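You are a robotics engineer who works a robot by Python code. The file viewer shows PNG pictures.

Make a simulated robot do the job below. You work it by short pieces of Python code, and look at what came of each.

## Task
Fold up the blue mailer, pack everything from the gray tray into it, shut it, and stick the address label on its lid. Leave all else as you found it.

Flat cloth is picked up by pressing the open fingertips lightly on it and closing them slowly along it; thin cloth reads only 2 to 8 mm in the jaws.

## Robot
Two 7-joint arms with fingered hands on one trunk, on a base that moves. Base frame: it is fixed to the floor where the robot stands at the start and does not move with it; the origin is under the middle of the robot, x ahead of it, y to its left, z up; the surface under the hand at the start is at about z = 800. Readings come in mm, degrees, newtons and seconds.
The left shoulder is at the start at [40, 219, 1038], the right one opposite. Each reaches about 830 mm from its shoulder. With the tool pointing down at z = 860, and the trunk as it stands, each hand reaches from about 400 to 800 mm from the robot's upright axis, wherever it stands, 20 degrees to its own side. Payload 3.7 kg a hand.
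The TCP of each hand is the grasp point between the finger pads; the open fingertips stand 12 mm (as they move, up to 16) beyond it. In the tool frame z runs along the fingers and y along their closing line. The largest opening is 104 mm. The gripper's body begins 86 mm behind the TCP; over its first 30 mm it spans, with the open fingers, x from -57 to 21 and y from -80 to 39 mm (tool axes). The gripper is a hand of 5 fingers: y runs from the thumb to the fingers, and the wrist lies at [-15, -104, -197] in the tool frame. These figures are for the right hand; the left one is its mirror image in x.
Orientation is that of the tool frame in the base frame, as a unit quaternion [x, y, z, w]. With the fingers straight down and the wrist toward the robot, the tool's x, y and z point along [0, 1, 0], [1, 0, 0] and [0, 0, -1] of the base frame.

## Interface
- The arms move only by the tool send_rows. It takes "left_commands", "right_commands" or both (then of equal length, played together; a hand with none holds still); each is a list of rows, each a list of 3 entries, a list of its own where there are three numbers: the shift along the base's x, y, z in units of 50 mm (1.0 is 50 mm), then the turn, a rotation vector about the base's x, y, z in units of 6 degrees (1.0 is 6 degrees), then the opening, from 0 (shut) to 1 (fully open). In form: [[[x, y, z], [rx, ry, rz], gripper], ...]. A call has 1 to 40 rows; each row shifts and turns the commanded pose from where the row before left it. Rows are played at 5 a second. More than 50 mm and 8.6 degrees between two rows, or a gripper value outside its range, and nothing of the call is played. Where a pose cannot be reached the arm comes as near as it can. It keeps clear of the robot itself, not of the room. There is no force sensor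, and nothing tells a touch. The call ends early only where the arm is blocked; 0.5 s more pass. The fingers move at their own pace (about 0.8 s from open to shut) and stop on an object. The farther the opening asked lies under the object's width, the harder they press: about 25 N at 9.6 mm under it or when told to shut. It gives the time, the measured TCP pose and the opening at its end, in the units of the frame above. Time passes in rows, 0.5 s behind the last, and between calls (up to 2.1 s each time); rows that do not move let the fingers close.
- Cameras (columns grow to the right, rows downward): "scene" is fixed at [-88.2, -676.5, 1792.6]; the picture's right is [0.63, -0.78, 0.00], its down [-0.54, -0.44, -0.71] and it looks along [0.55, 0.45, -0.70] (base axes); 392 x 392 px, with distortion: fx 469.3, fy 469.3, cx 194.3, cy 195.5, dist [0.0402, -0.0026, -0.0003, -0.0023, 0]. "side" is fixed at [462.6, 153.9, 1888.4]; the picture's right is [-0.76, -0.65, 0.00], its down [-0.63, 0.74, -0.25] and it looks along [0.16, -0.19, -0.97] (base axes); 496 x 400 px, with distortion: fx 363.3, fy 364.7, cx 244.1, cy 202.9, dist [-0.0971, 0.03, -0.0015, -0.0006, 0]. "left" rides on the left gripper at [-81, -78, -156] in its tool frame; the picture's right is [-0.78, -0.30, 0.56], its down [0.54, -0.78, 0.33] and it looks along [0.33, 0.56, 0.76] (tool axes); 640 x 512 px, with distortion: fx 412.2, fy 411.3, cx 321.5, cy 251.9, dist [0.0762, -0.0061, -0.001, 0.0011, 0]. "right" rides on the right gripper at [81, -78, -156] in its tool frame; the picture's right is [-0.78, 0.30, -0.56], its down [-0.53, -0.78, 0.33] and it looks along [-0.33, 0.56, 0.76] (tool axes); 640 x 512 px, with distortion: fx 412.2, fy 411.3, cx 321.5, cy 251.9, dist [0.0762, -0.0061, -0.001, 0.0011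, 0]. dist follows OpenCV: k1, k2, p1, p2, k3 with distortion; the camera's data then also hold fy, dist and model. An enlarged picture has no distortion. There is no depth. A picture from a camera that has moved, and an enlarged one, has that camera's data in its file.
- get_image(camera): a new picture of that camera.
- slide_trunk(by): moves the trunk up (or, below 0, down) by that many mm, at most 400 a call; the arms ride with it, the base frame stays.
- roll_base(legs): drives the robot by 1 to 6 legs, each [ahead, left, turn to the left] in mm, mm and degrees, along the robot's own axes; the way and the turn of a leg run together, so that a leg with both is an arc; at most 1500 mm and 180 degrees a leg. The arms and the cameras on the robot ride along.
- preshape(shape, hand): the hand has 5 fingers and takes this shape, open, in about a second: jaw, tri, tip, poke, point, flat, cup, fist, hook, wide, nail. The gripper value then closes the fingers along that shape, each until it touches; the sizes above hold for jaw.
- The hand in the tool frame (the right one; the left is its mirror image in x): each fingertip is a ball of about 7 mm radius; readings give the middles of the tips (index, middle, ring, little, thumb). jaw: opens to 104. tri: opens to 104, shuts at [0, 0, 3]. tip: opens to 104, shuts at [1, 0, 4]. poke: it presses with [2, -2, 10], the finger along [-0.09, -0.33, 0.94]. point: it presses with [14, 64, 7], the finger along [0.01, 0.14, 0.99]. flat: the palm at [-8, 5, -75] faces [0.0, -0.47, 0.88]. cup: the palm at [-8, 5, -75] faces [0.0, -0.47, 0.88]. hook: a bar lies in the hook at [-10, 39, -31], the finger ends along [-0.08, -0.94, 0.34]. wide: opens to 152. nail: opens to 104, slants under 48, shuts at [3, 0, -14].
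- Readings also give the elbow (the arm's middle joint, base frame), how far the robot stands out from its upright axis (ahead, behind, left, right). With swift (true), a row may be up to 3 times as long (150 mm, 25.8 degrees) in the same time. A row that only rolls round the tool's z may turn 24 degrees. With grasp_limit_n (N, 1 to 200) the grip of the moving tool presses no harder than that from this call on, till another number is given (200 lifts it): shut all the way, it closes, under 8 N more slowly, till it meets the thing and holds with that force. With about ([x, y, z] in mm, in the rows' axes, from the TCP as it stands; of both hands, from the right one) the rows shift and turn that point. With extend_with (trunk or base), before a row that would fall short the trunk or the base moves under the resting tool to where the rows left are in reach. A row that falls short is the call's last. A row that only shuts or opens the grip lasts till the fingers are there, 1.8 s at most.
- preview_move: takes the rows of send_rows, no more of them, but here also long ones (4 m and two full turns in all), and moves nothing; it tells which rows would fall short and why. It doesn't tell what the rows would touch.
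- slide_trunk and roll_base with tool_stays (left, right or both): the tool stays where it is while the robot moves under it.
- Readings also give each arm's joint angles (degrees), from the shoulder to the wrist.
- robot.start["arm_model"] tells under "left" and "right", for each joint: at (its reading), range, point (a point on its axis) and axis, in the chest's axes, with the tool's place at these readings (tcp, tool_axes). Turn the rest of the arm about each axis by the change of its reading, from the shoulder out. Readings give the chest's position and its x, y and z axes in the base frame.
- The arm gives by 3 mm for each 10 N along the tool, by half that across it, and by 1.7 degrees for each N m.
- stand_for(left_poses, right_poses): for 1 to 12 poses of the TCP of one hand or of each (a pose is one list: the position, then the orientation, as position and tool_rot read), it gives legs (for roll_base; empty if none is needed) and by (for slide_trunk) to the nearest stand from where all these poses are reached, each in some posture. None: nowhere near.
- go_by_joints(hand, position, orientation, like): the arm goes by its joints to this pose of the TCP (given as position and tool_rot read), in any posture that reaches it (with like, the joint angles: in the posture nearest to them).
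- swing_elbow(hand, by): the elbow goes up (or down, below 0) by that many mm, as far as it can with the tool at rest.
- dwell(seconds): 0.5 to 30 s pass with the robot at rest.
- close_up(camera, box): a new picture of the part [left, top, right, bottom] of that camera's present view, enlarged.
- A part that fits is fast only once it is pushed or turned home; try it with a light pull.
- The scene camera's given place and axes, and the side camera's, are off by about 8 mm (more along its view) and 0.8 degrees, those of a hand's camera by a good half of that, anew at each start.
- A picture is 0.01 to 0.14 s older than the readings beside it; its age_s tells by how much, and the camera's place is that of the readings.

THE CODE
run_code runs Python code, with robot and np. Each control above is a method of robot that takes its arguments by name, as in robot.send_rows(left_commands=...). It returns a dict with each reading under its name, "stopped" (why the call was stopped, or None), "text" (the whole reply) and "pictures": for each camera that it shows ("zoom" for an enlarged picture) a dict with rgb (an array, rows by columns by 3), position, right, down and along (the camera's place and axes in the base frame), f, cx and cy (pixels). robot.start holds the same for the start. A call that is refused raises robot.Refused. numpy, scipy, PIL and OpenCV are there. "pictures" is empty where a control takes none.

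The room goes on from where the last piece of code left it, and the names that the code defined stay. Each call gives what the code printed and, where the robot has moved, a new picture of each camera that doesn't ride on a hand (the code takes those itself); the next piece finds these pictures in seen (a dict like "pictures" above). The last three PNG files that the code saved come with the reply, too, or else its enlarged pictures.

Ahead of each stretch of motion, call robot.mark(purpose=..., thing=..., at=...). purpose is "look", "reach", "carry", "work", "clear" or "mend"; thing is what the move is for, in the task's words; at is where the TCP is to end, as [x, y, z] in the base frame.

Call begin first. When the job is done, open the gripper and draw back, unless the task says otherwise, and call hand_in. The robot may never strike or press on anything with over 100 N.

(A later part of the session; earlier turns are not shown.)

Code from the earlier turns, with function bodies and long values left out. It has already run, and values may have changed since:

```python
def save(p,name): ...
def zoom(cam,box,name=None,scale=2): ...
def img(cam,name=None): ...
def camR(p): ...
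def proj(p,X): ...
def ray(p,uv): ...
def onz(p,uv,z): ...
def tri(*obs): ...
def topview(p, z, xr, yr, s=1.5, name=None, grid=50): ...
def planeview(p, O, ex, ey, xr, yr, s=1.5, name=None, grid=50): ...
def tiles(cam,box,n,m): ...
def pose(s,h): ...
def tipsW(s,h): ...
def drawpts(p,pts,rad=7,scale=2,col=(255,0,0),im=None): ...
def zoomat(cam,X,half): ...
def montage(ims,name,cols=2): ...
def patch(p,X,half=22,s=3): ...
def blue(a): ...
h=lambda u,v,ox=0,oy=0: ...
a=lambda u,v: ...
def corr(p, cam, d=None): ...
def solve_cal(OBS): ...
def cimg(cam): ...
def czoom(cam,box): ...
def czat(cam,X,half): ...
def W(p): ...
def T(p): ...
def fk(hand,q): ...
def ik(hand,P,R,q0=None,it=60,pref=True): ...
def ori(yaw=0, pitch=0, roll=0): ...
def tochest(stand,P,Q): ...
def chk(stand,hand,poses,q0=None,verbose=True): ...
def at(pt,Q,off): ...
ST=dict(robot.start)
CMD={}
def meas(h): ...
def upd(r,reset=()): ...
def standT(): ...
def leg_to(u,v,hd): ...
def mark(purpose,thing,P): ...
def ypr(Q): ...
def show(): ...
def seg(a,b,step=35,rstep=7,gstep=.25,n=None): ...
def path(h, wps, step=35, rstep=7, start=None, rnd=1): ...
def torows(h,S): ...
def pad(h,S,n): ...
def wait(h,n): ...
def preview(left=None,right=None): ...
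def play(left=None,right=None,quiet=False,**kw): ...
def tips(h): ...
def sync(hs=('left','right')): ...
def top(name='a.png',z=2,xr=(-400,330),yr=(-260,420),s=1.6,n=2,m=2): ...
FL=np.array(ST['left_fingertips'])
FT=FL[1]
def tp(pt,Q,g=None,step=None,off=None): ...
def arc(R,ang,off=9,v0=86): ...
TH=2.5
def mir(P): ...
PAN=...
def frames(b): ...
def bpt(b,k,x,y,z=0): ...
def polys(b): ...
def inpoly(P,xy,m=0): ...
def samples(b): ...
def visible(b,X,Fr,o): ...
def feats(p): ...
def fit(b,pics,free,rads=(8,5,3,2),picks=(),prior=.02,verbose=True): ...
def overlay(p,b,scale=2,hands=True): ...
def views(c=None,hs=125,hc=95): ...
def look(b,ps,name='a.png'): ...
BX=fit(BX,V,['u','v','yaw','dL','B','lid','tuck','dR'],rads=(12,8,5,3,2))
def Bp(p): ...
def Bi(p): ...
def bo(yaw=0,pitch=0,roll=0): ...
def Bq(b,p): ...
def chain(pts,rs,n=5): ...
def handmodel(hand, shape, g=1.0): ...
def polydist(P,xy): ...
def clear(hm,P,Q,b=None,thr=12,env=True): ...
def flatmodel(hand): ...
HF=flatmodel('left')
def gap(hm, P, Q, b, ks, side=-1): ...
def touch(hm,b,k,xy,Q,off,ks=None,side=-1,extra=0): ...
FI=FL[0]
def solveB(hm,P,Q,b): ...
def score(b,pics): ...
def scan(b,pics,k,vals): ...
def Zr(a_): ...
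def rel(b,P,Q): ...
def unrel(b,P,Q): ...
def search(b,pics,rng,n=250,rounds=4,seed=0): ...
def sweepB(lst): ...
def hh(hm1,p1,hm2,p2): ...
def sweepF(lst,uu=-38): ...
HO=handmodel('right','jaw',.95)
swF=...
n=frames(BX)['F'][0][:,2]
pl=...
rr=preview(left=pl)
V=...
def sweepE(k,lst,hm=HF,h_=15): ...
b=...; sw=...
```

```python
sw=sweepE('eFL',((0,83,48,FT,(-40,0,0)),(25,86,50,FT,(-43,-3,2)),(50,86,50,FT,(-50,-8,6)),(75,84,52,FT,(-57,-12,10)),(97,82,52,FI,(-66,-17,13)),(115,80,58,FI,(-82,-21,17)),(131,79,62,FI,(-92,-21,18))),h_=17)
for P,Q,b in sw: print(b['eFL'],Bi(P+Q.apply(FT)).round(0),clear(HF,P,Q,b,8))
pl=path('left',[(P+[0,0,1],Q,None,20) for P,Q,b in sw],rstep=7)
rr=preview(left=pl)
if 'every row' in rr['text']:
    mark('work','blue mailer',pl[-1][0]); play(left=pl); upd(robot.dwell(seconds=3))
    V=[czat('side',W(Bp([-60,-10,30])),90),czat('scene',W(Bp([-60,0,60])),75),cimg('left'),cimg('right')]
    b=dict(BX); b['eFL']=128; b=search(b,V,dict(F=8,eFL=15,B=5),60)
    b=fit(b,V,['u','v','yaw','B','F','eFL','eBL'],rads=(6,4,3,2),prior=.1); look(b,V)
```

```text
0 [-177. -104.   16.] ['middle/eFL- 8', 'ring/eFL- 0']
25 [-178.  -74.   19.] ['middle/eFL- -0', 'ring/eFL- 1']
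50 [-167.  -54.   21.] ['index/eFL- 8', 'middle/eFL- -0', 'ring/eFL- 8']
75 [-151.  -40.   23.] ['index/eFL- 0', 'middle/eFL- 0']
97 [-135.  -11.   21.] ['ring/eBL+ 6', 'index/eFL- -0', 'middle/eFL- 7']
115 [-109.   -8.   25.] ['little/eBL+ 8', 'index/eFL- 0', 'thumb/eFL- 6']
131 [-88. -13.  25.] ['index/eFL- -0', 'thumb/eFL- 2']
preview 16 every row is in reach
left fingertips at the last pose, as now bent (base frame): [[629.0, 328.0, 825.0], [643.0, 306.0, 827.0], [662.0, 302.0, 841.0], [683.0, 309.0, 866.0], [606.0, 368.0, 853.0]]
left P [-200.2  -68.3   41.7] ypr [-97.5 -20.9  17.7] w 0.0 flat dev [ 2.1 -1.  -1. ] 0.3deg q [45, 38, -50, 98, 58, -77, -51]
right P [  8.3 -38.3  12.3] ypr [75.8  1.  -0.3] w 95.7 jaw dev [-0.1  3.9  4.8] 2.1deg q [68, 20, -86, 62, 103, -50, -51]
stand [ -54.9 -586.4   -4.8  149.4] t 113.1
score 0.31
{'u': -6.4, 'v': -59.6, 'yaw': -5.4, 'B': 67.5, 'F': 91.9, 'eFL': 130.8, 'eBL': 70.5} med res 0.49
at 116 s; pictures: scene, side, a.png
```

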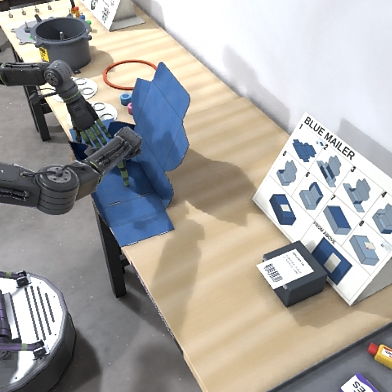

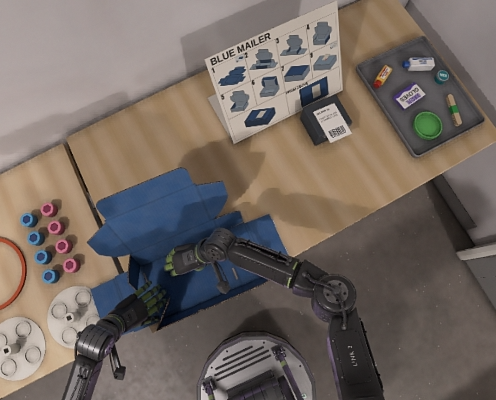

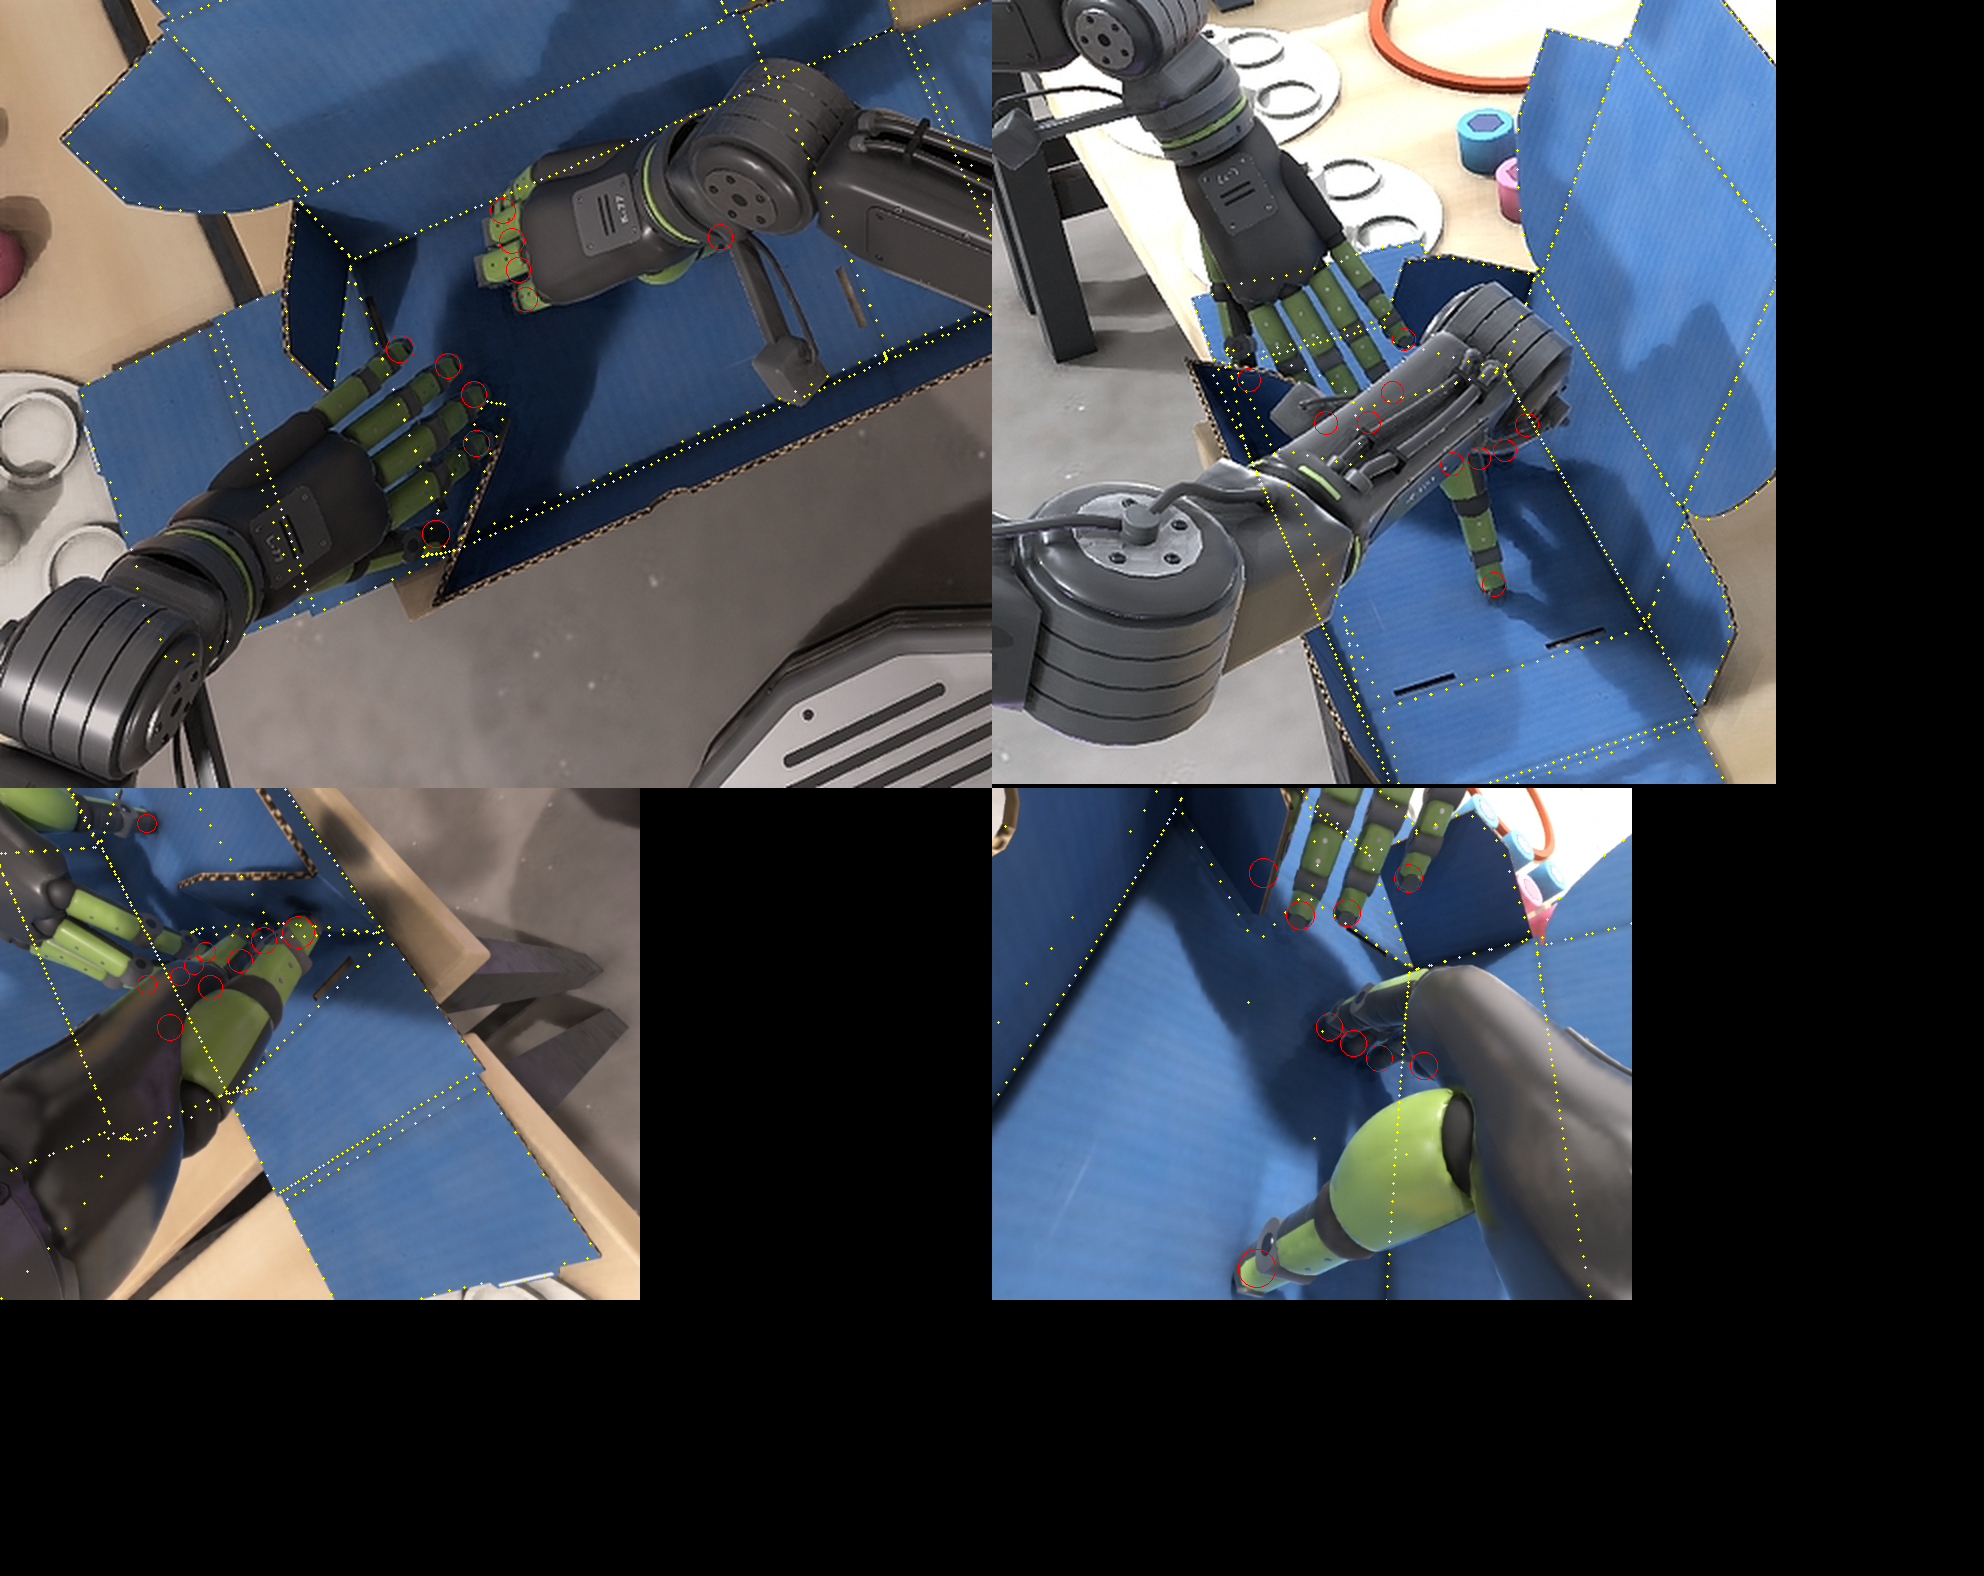

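```python
b=dict(BX); b.update(F=76,eFL=130); b=fit(b,V,['u','v','yaw','F','eFL'],rads=(4,3,2),prior=.1); BX.update(b)
bb=dict(BX); bb.update(eFL=65,F=75)
pl=path('left',[tp(Bp([-135,-12,30]),bo(-75,-20,15),None,22),tp(Bp([-185,-25,45]),bo(-60,-10,8),None,28),tp(Bp([-222,-85,45]),bo(-35,2,0),None,30),tp(Bp([-215,-112,20]),bo(-22,10,0),None,30)],rstep=8)
for P,Q,g in pl: print(clear(HF,P,Q,bb,6))
rr=preview(left=pl)
if 'every row' in rr['text']:
    mark('reach','blue mailer',pl[-1][0]); play(left=pl)
    V=[czat('side',W(Bp([-60,-10,30])),90),czat('scene',W(Bp([-60,0,60])),75),cimg('left'),cimg('right')]
    b=dict(bb); b=fit(b,V,['F','eFL'],rads=(10,6),prior=.1)
    b=fit(b,V,['u','v','yaw','B','F','eFL','eBL'],rads=(4,3,2),prior=.1); look(b,V)
```

```text
{'u': -6.1, 'v': -59.6, 'yaw': -5.4, 'F': 74.5, 'eFL': 131.9} med res 0.49
['index/eFL- -10', 'middle/eFL+ -0', 'thumb/eFL- -9', 'palm/eFL- 2']
['little/eBL+ 4', 'index/eFL- -8', 'middle/eFL+ -7', 'ring/eFL+ 6', 'thumb/eFL- -5']
['index/eFL- -8', 'middle/eFL- -8', 'thumb/eFL- 5']
['index/eFL- -8', 'middle/eFL+ -6']
['index/eFL- 2', 'middle/eFL- -4']
[]
[]
[]
[]
[]
[]
[]
preview 12 every row is in reach
left fingertips at the last pose, as now bent (base frame): [[587.0, 456.0, 826.0], [611.0, 464.0, 820.0], [622.0, 485.0, 824.0], [622.0, 517.0, 833.0], [537.0, 469.0, 840.0]]
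left P [-265.6 -246.6  -17.9] ypr [-27.2  10.   -0.4] w 96.1 flat dev [ 1.6 -0.4 -1.2] 0.5deg q [-28, 56, -13, 130, 17, -38, 29]
right P [  7.2 -38.3  13.4] ypr [75.8  1.  -0.3] w 93.4 jaw dev [-1.2  3.9  5.9] 2.1deg q [68, 19, -85, 61, 103, -50, -52]
stand [ -54.9 -586.4   -4.8  150. ] t 119.3
{'F': 74.4, 'eFL': 72.1} med res 1.12
{'u': -6.6, 'v': -59.4, 'yaw': -5.5, 'B': 67.7, 'F': 74.3, 'eFL': 72.8, 'eBL': 71.1} med res 0.45
at 119 s; pictures: scene, side, a.png
```

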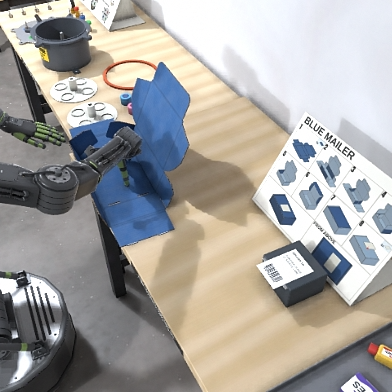

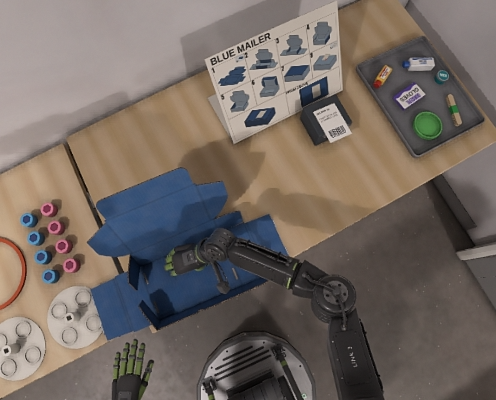

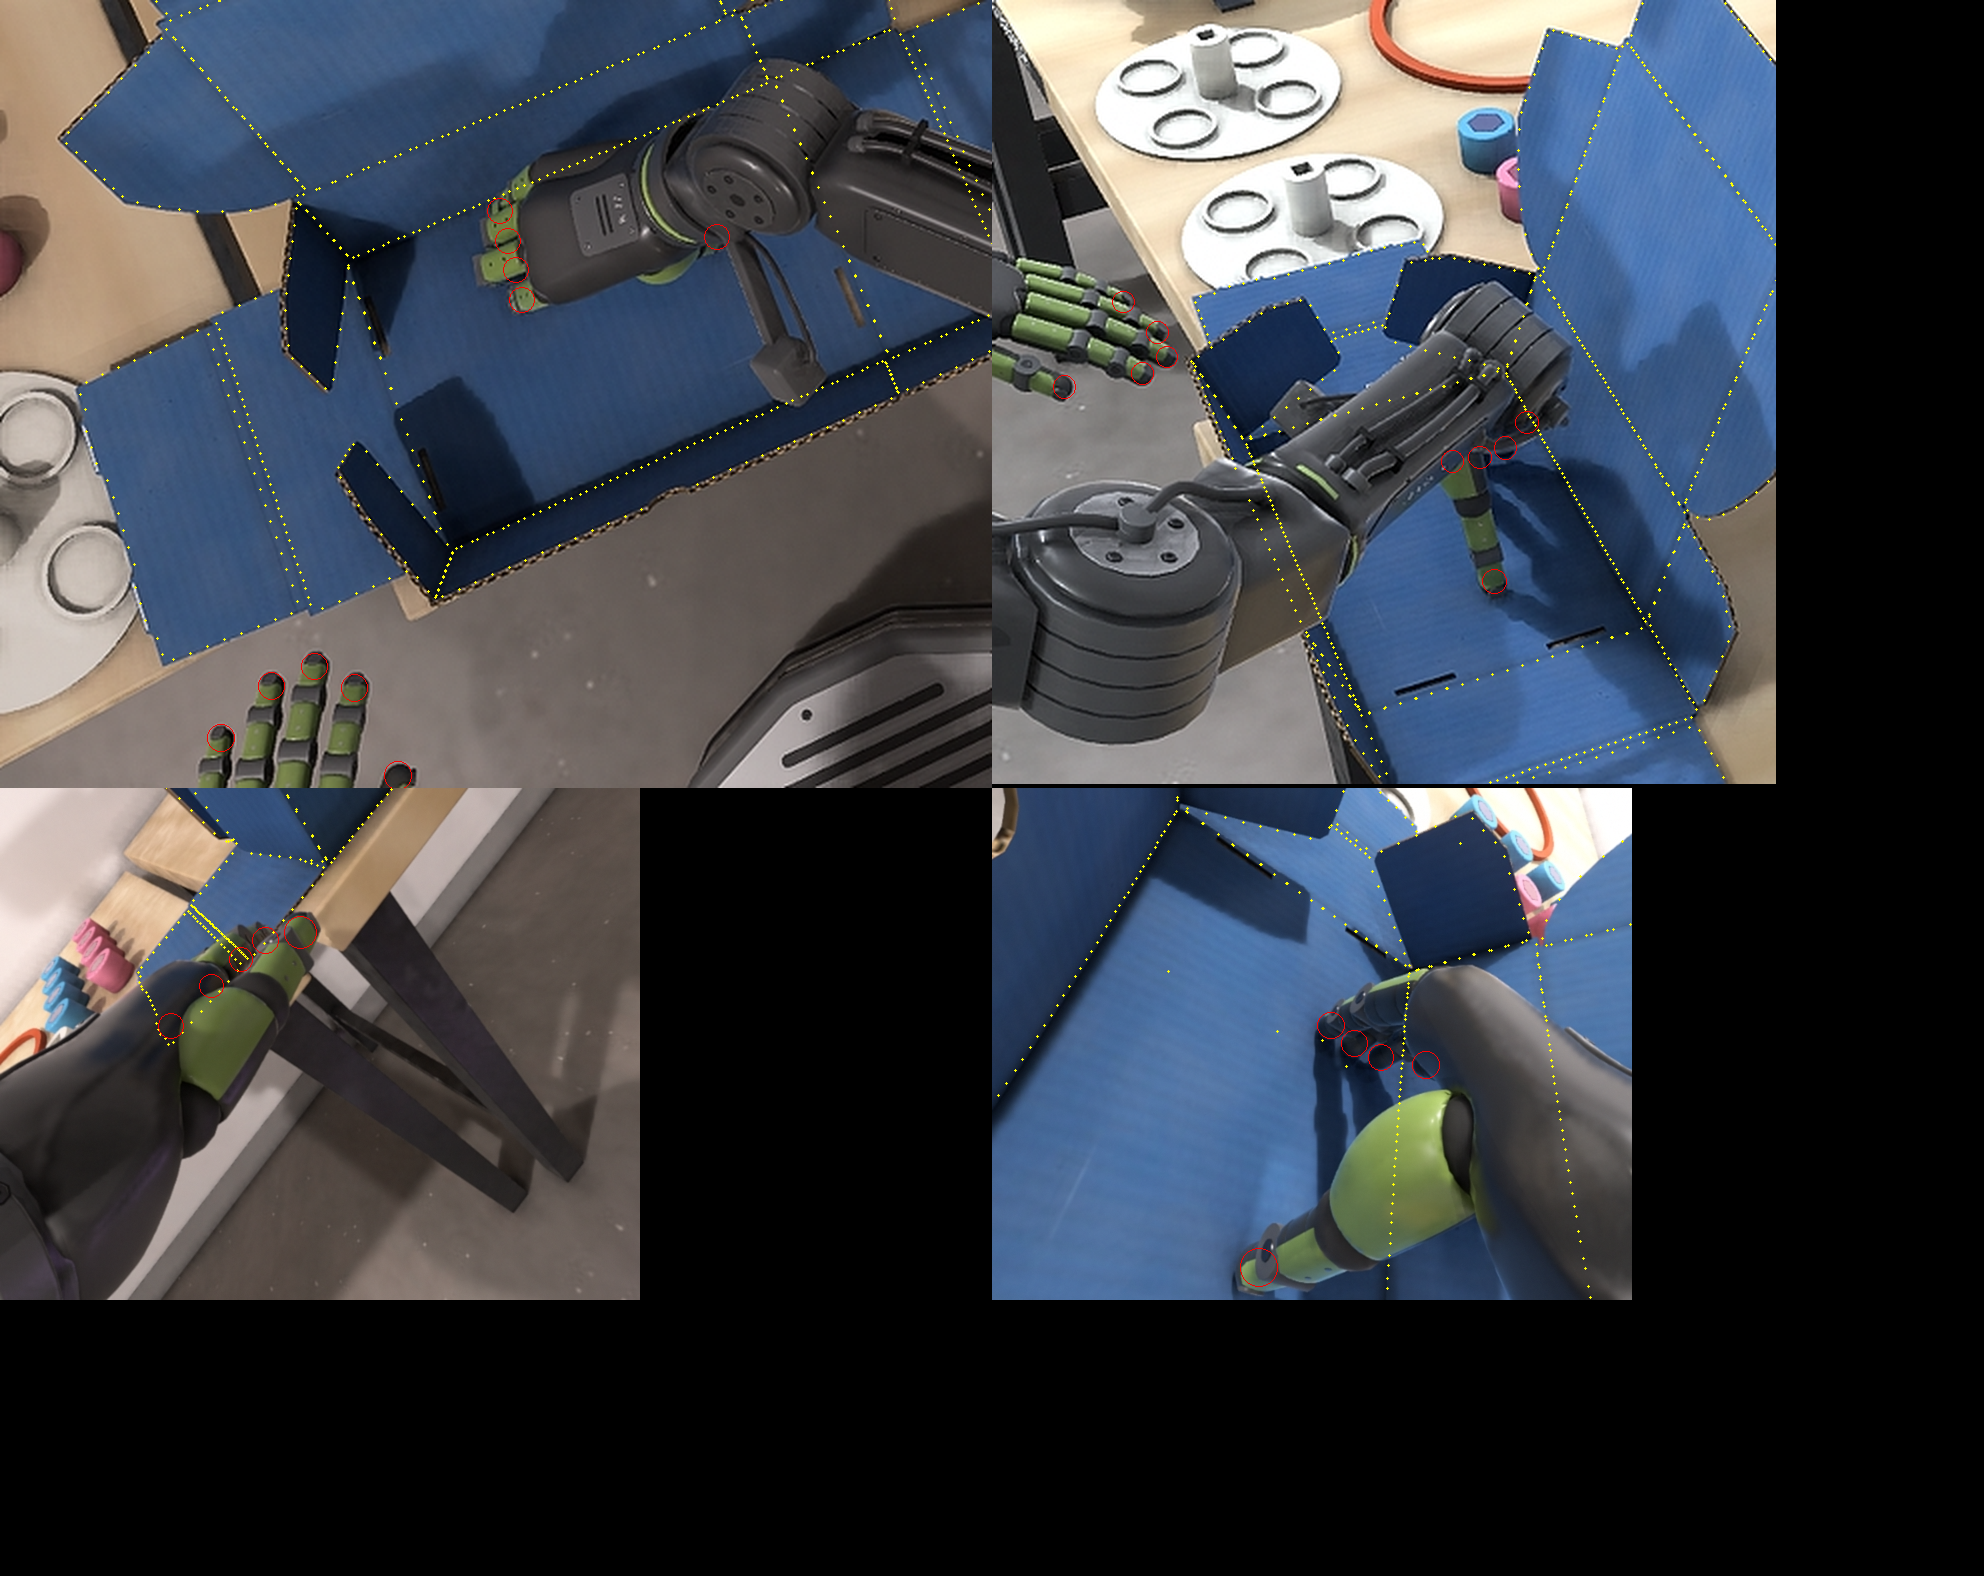

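```python
BX.update(b)
def mind(hm,P,Q,b,k):
    S,N=hm; X=P+Q.apply(S[:,:3]); R,t=frames(b)[k]; L=(X-t)@R
    d=np.hypot(polydist(PAN[k][1],L[:,:2]),L[:,2])-S[:,3]-TH/2; return d.min(),N[d.argmin()]
for o,uv_ in (((-90,28,-4),(-72,3)),((-84,28,-2),(-72,10))):
    Q=bo(*o); print(o)
    for F_,B_ in ((74,68),(82,79),(90,90)):
        bb=dict(BX); bb.update(F=F_,B=B_); out=[]
        for k in ('eFL','eBL'):
            for z in np.arange(130,50,-.5):
                d,nm=mind(HF,*at(Bp([*uv_,z]),Q,FT),bb,k)
                if d<0: out.append((k,z,nm)); break
        print(F_,B_,out)
    P=at(Bp([*uv_,out[0][1]]),Q,FT)[0]; print(clear(HF,P,Q,bb,12),hh(HF,(P,Q),HO,meas('right')),[c for c in clear(HO,*meas('right'),bb,15,False) if 'floor' not in c])
    chk(standT(),'left',[('p',(P,Q))],q0=ST['left_joint angles'])
```

```text
(-90, 28, -4)
74 68 [('eFL', np.float64(89.0), np.str_('thumb')), ('eBL', np.float64(99.0), np.str_('little'))]
82 79 [('eFL', np.float64(83.5), np.str_('thumb')), ('eBL', np.float64(93.5), np.str_('little'))]
90 90 [('eFL', np.float64(77.0), np.str_('thumb')), ('eBL', np.float64(86.5), np.str_('little'))]
['middle/eBL+ 11', 'ring/eBL- -0', 'little/eBL- -8', 'palm/eBL- 10', 'index/eFL+ 3', 'middle/eFL+ 11', 'thumb/eFL+ -0'] ring-middle 32 ['little/B+ 2', 'palm/B+ 9', 'little/lid+ 5', 'palm/lid+ 8', 'wrist/lid+ 13', 'wrist/dR+ 13']
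left p err 0.0 margin 31 [ 45.  26. -36.  47. 108. -84. -93.] elbow [ 254.  349. -194.] wrist [ 541.  338. -253.]
(-84, 28, -2)
74 68 [('eFL', np.float64(92.0), np.str_('thumb')), ('eBL', np.float64(97.5), np.str_('little'))]
82 79 [('eFL', np.float64(85.5), np.str_('thumb')), ('eBL', np.float64(92.0), np.str_('little'))]
90 90 [('eFL', np.float64(80.5), np.str_('thumb')), ('eBL', np.float64(85.5), np.str_('little'))]
['ring/eBL+ 4', 'little/eBL+ -5', 'index/eFL- 5', 'thumb/eFL- -0'] middle-index 32 ['little/B+ 2', 'palm/B+ 9', 'little/lid+ 5', 'palm/lid+ 8', 'wrist/lid+ 13', 'wrist/dR+ 13']
left p err 0.0 margin 38 [ 38.  29. -31.  58. 106. -77. -87.] elbow [ 228.  362. -211.] wrist [ 518.  337. -249.]
at 119 s; pictures: none, as the robot has not moved
```

```python
Q=bo(-84,28,1)
pl=path('left',[tp(Bp([-205,-95,75]),bo(-35,14,0)),tp(Bp([-160,-45,122]),bo(-58,22,0)),tp(Bp([-72,10,120]),Q),tp(Bp([-72,10,100]),Q,None,12),tp(Bp([-72,10,82]),Q,None,5)],rstep=8)
for P,Q_,g in pl[:-4]:
    c=clear(HF,P,Q_,BX,10)
    if c: print(c)
rr=preview(left=pl)
if 'every row' in rr['text']:
    mark('work','blue mailer',pl[-1][0]); play(left=pl); print(ST['left_fingertips'])
    V=[czat('side',W(Bp([-60,-10,30])),90),czat('scene',W(Bp([-60,0,60])),75),cimg('left'),cimg('right')]
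    b=dict(BX); b.update(F=87,B=87); b=scan(b,V[:2],'B',np.arange(66,94,2.)); b=fit(b,V,['F','B','eFL','eBL'],rads=(8,5,3,2),prior=.1); look(b,V)
```

```text
['little/eBL+ 4', 'thumb/eFL- 5']
preview 16 every row is in reach
left fingertips at the last pose, as now bent (base frame): [[639.0, 301.0, 882.0], [657.0, 282.0, 882.0], [681.0, 283.0, 883.0], [710.0, 299.0, 884.0], [629.0, 353.0, 883.0]]
left P [-160.9  -53.3   19.3] ypr [-89.4  28.4  -0. ] w 96.1 flat dev [1.4 0.4 3.7] 1.1deg q [41, 32, -39, 59, 113, -73, -89]
right P [  8.5 -38.7  13.3] ypr [75.8  1.2 -0.3] w 94.3 jaw dev [0.1 3.4 5.8] 2.2deg q [68, 20, -86, 61, 103, -50, -52]
stand [ -54.9 -586.4   -4.8  150.1] t 122.9
[[-11.8, 96.0, -25.3], [11.3, 105.8, -18.7], [32.9, 97.8, -23.8], [55.0, 76.1, -36.9], [-35.6, 58.6, -47.6]]
{'F': 88.5, 'B': 67.6, 'eFL': 64.2, 'eBL': 71.3} med res 0.38
at 123 s; pictures: scene, side, a.png
```

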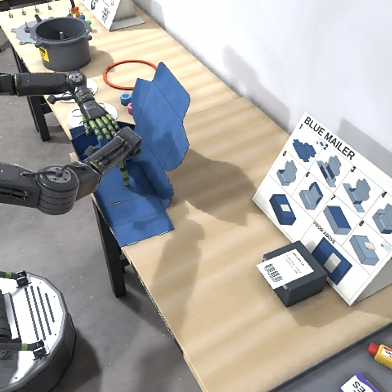

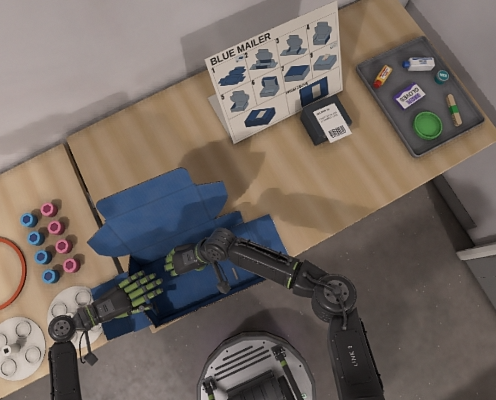

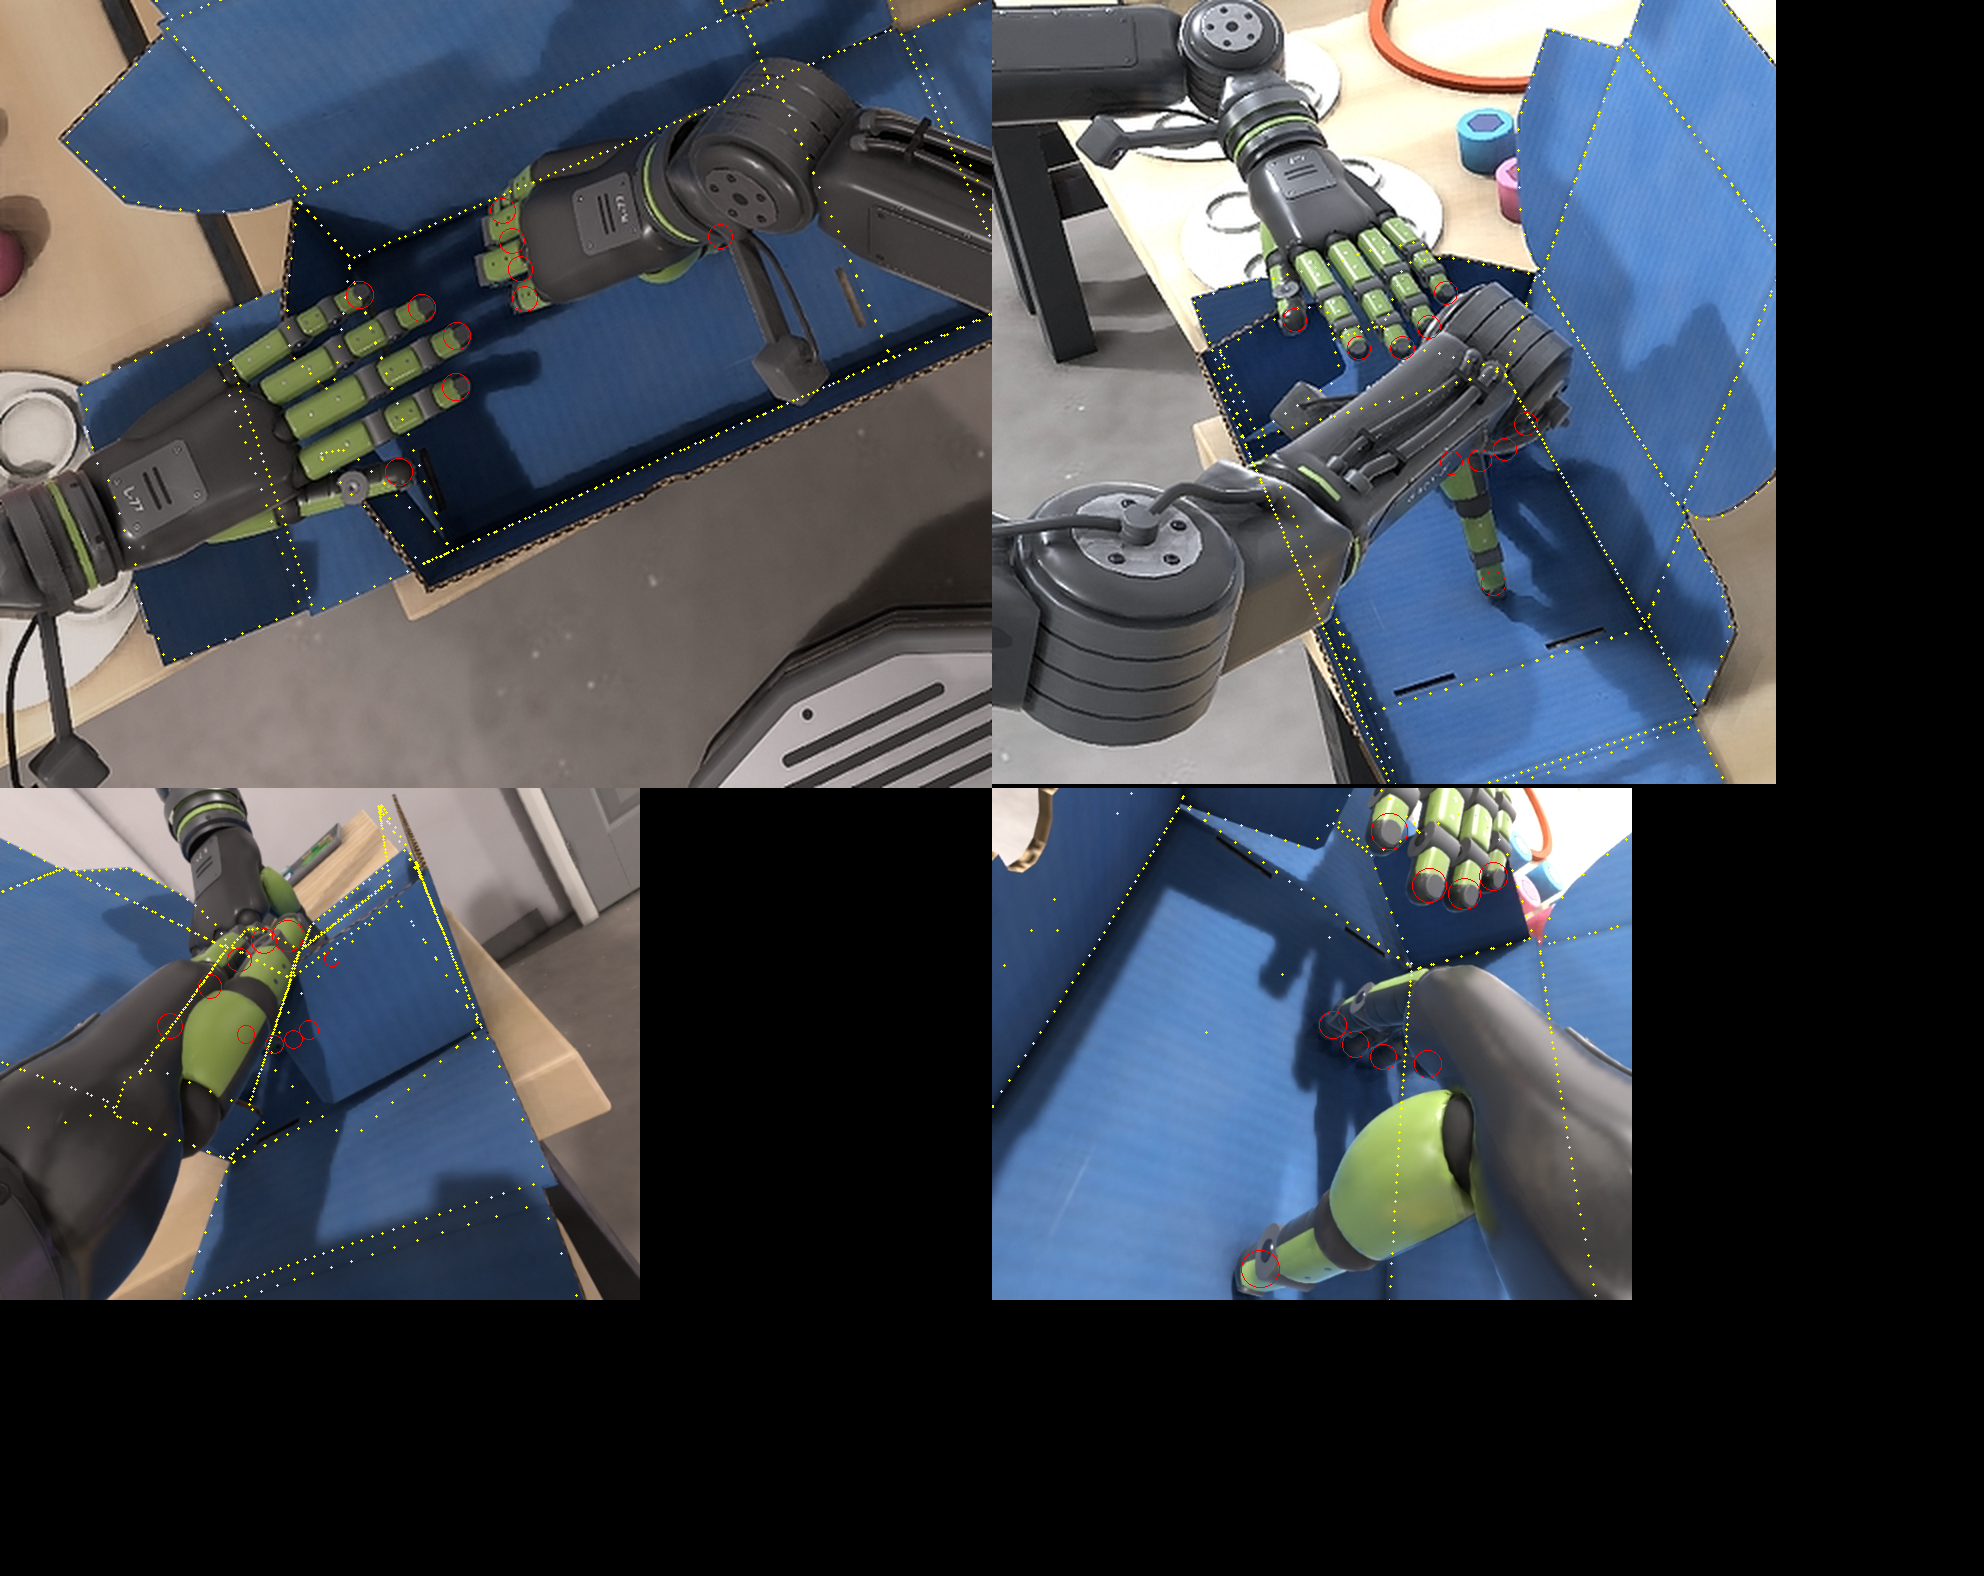

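```python
print(Bi(tips('left')).round(1))
b=dict(BX); b.update(F=79); b=fit(b,V,['F','B','eFL','eBL'],rads=(3,2),prior=.3)
print([Bi(bpt(b,'eBL',*xy)).round(1) for xy in ((-186,157),(-210.5,145))],[Bi(bpt(b,'eFL',*xy)).round(1) for xy in ((-186,-157),(-210.5,-145))])
print(clear(HF,*meas('left'),b,10))
p1=czat('side',W(Bp([-140,0,80])),42); p2=czat('scene',W(Bp([-140,0,80])),33); p3=czoom('right',[300,0,600,240]); p4=czoom('left',[150,60,450,300])
look(b,[p1,p2,p3,p4])
```

```text
[[ -81.   -12.8   87.2]
 [ -71.7   11.5   86. ]
 [ -83.4   31.9   86.7]
 [-110.9   51.2   87.9]
 [-121.7  -41.    89. ]]
{'F': 79.6, 'B': 67.6, 'eFL': 73.9, 'eBL': 71.2} med res 0.37
[array([-147.3,   63.2,   87.5]), array([-155.2,   37.1,   85.2])] [array([-144.8,  -44.9,   80.9]), array([-151.6,  -19.6,   73.4])]
['ring/eBL+ 6', 'little/eBL- -9', 'palm/eBL- 6', 'index/eFL+ 3', 'thumb/eFL- -4', 'palm/eFL- 9']
at 123 s; pictures: a.png
```

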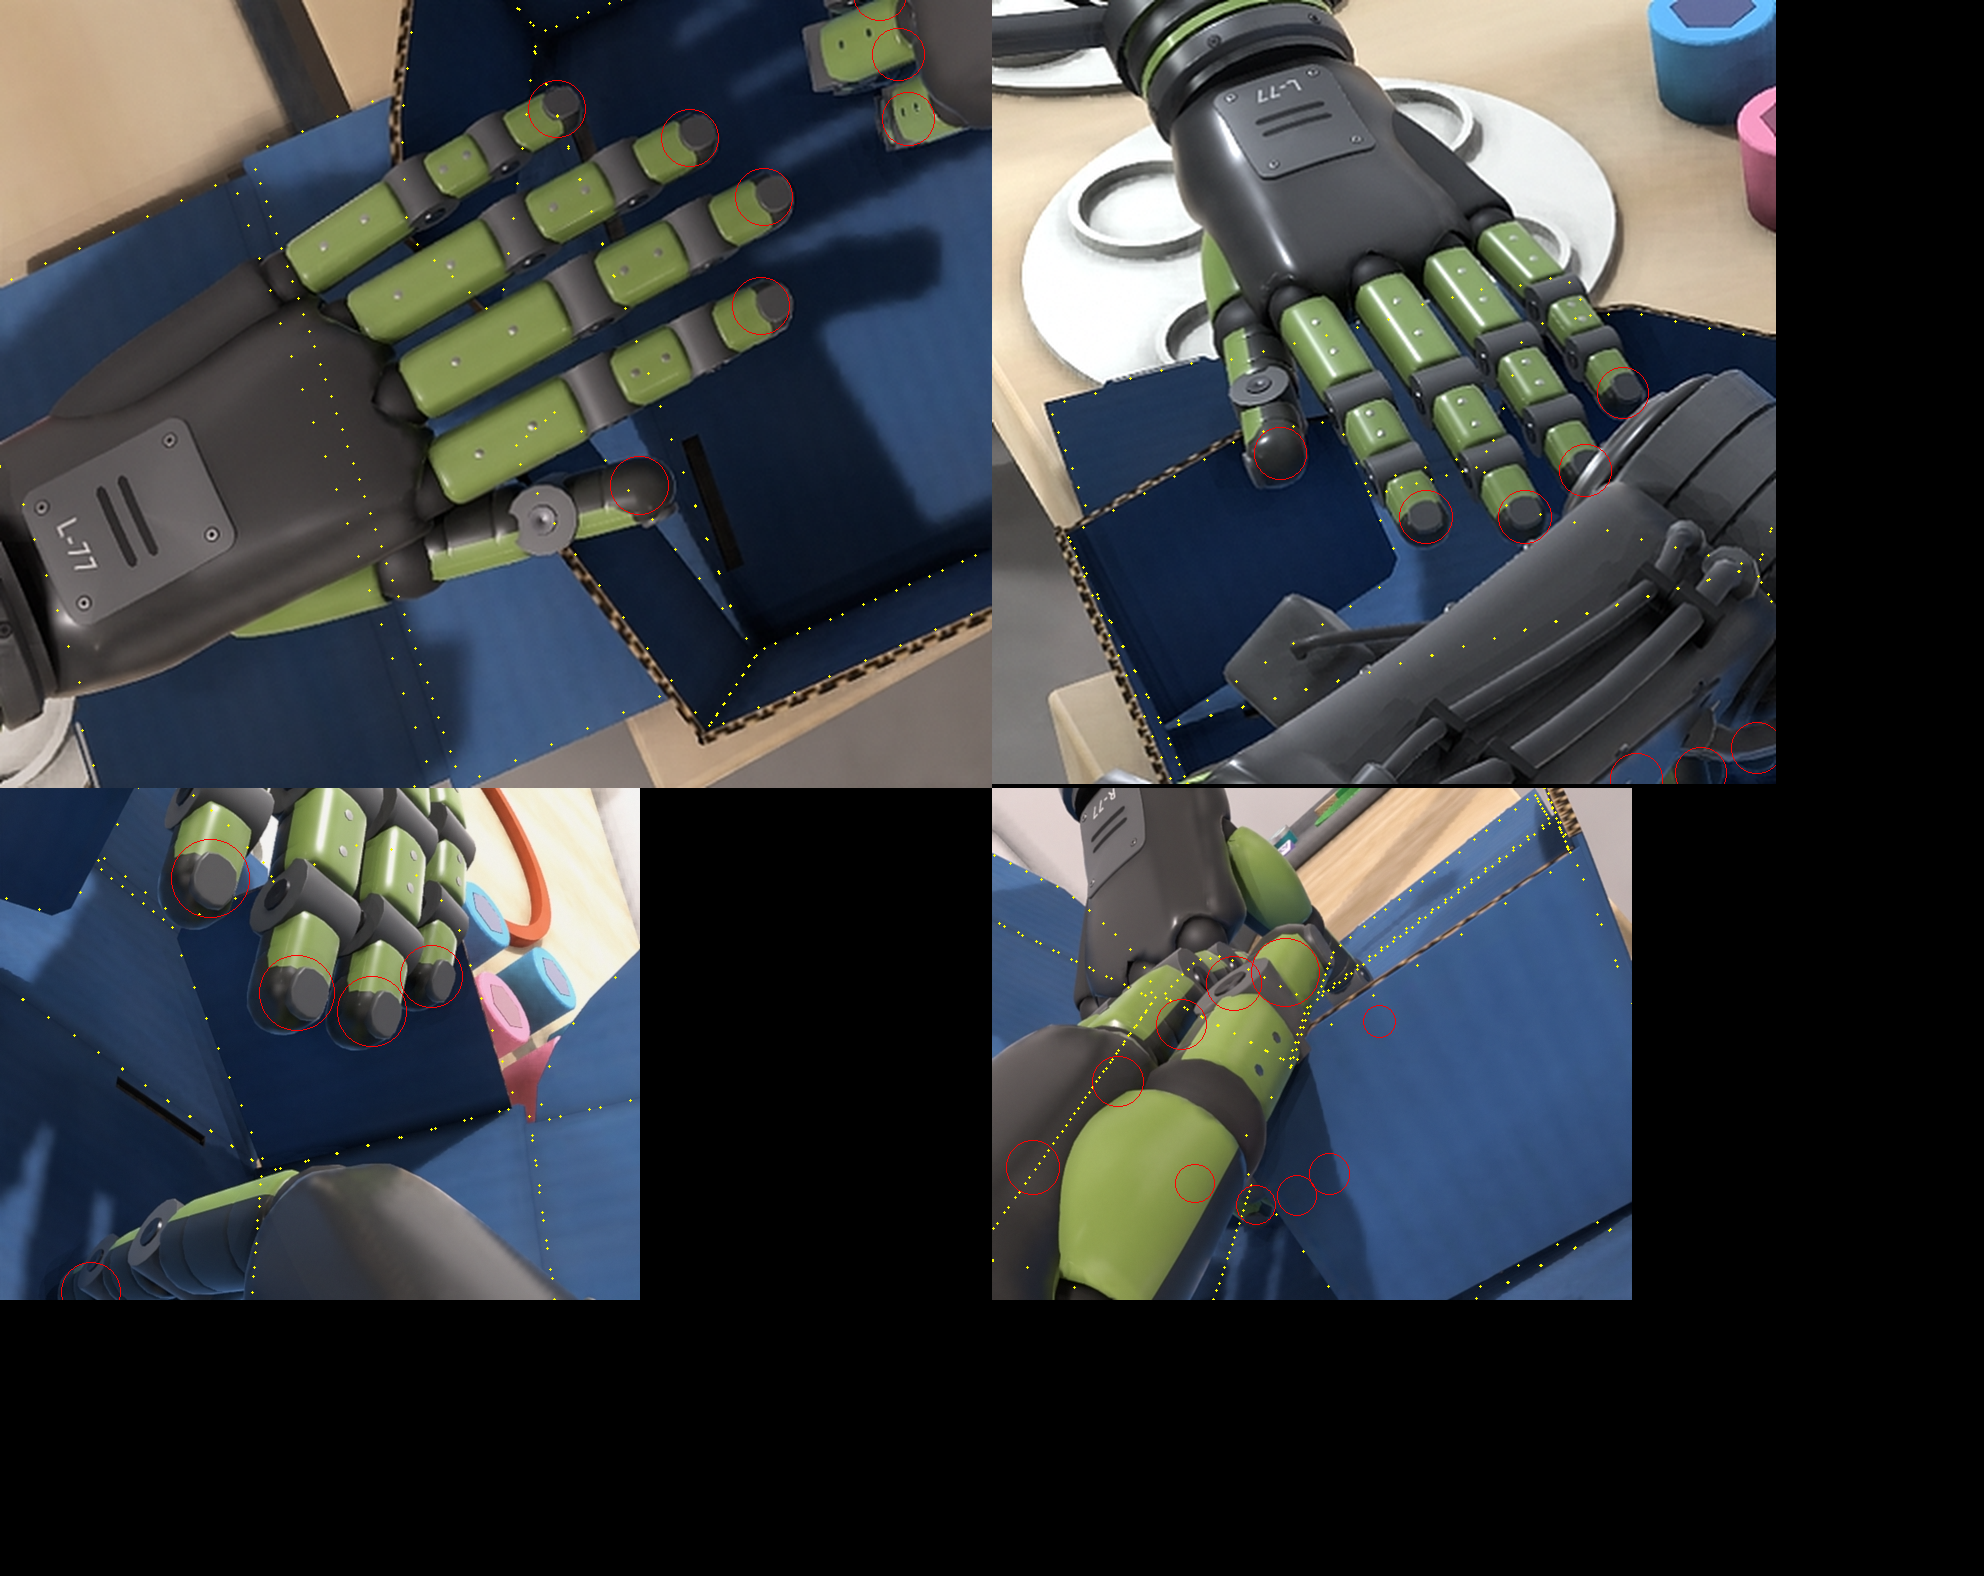

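```python
P,Q=meas('left')
for nm,a_,b_ in (('little PIP',(420,183),(1556,293)),('ring PIP',(512,222),(1505,338)),('middle PIP',(578,283),(1432,378)),('index PIP',(597,382),(1362,387)),('index DIP',(702,345),(1398,466)),('middle DIP',(697,225),(1487,460)),('little DIP',(497,135),(1598,338)),('thumb IP',(541,520),(1261,385)),('index MCP',(425,495),(1282,297)),('middle MCP',(388,385),(1375,268)),('little MCP',(275,270),(1490,215))):
    X,e=tri((p1,h(*a_)),(p2,h(b_[0],b_[1],992))); print(nm,Bi(T(X)).round(0),Q.inv().apply(T(X)-P).round(0),np.round(e,1))
```

```text
little PIP [-144.   45.  101.] [ 52.  53. -65.] [0.6 0.6]
ring PIP [-126.   26.  104.] [ 32.  68. -60.] [1.4 1.4]
middle PIP [-116.    5.  105.] [  9.  75. -56.] [3. 3.]
index PIP [-119.  -16.  105.] [-11.  71. -59.] [0.4 0.4]
index DIP [-95. -16.  95.] [-13.  87. -39.] [0.8 0.8]
middle DIP [-87.   9.  96.] [ 10.  97. -35.] [1.7 1.7]
little DIP [-124.   50.   98.] [ 55.  69. -52.] [0.1 0.1]
thumb IP [-144.  -39.   96.] [-32.  42. -64.] [0.4 0.4]
index MCP [-165.  -25.  108.] [-15.  32. -83.] [0.7 0.7]
middle MCP [-164.    2.  110.] [ 11.  36. -84.] [1.1 1.1]
little MCP [-181.   38.  105.] [ 50.  21. -86.] [0.9 0.9]
at 123 s; pictures: none, as the robot has not moved
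```

```python
BX.update(b)
MCPS=[(14,28,-76),(-10,32,-77),(-31,26,-77),(-48,17,-79)]
def handmodel(hand,shape,g=1.0):
    parts={}
    if shape=='flat':
        F=FL*[-1,1,1]; pip=[(11,66,-52),(-10,71,-49),(-32,64,-53),(-52,49,-58)]
        for nm,m,pp,t,r in zip(('index','middle','ring','little'),MCPS,pip,F,(9,9,8.5,7.5)): parts[nm]=chain([m,pp,t],[r,r,7],7)
        parts['thumb']=chain([(22,-28,-95),(39,10,-72),F[4]],[16,11,8.5],7)
    else:
        y=7+52*g
        tps=[(6,y,4),(-11,y,4),(-28,y+1,0),(-43,10+47*g,-12-7*g)]
        pip=[(10,32+17*g,-33-5*g),(-10,46+16*g,-33-7*g),(-29,38+17*g,-34-6*g),(-46,24+20*g,-42-9*g)]
        for nm,m,pp,t,r in zip(('index','middle','ring','little'),MCPS,pip,tps,(9,9,8.5,7.5)): parts[nm]=chain([m,pp,t],[r,r,7],7)
        parts['thumb']=chain([(8,-28,-92),(4,-24-17*g,-48),(0,-8-52*g,3)],[20,12,8.5],8)
    parts['palm']=sum([chain([(x0,-40,-120),(x1,20,-80)],[20,14],6) for x0,x1 in((2,10),(-15,-14),(-32,-38))],[])
    parts['wrist']=chain([(-15,-58,-136),(-15,-104,-197)],[35,52],4)
    parts['cam']=chain([(20,-78,-160),(88,-82,-163)],[8,10],6)+[[88,-83,-165,19]]
    S=np.array(sum(parts.values(),[]),float); N=np.array(sum([[k]*len(v) for k,v in parts.items()],[]))
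    if hand=='left': S[:,0]*=-1
    return S,N
HF=handmodel('left','flat'); HO=handmodel('right','jaw',.95); HFR=handmodel('right','flat')
LP=np.array([52,49,-58.]); print(Bi(P+Q.apply(LP)),clear(HF,P,Q,BX,6))
Pc,Qc=CMD['left']; dv=Zr(BX['yaw']).apply([0,1,0])
Q2=bo(-84,28,-17); wp=[(Pc+dv*11-[0,0,2],Qc,None,5),tp(Bp([-144,56,96]),bo(-84,28,-8),None,8,LP),tp(Bp([-145,57,93]),Q2,None,8,LP)]
for B_ in (74,82,90):
    bb=dict(BX); bb.update(B=B_,F=81); c=Bi(bpt(bb,'eBL',-191,154.6)); wp.append(tp(Bp([-145,c[1]-1,c[2]+4]),Q2,None,7,LP)); print(c.round(0),clear(HF,*wp[-1][:2],bb,10),hh(HF,wp[-1],HO,meas('right')))
pl=path('left',wp,rstep=6)
rr=preview(left=pl)
if 'every row' in rr['text']:
    mark('work','blue mailer',pl[-1][0]); play(left=pl); print(ST['left_fingertips'])
    V=[czat('side',W(Bp([-60,-10,30])),90),czat('scene',W(Bp([-60,0,60])),75),cimg('left'),cimg('right')]
    b=dict(BX); b.update(F=81,B=85); b=scan(b,V[:2],'B',np.arange(66,94,2.)); b=fit(b,V,['F','B','eFL','eBL'],rads=(4,3,2),prior=.2); look(b,V)
```

```text
[-144.26550417   44.69666624   93.60884968] ['little/eBL+ -0', 'thumb/eFL- -2']
[-149.   48.   83.] ['ring/eBL+ 8', 'little/eBL- -3'] ring-middle 35
[-149.   37.   77.] ['little/eBL+ -3'] middle-index 34
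[-149.   27.   70.] ['little/eBL+ -3', 'index/eFL+ 9', 'thumb/eFL- 7'] middle-index 35
preview 14 every row is in reach
left fingertips at the last pose, as now bent (base frame): [[625.0, 308.0, 885.0], [641.0, 290.0, 878.0], [665.0, 291.0, 872.0], [694.0, 307.0, 867.0], [620.0, 357.0, 895.0]]
left P [-164.5  -91.8   17.3] ypr [-89.2  28.  -17. ] w 96.1 flat dev [-0.7 -0.8 -0.8] 0.3deg q [42, 32, -42, 58, 116, -78, -76]
right P [  8.2 -38.8  13.2] ypr [75.8  0.9 -0.3] w 93.8 jaw dev [-0.2  3.3  5.7] 2.0deg q [68, 20, -86, 61, 103, -50, -52]
stand [ -54.9 -586.4   -4.8  150.1] t 126.1
[[-11.8, 96.0, -25.3], [11.3, 105.8, -18.7], [32.9, 97.8, -23.8], [53.9, 75.8, -35.7], [-40.3, 57.4, -46.9]]
{'F': 81.8, 'B': 90.9, 'eFL': 70.9, 'eBL': 66.3} med res 0.43
at 126 s; pictures: scene, side, a.png
```

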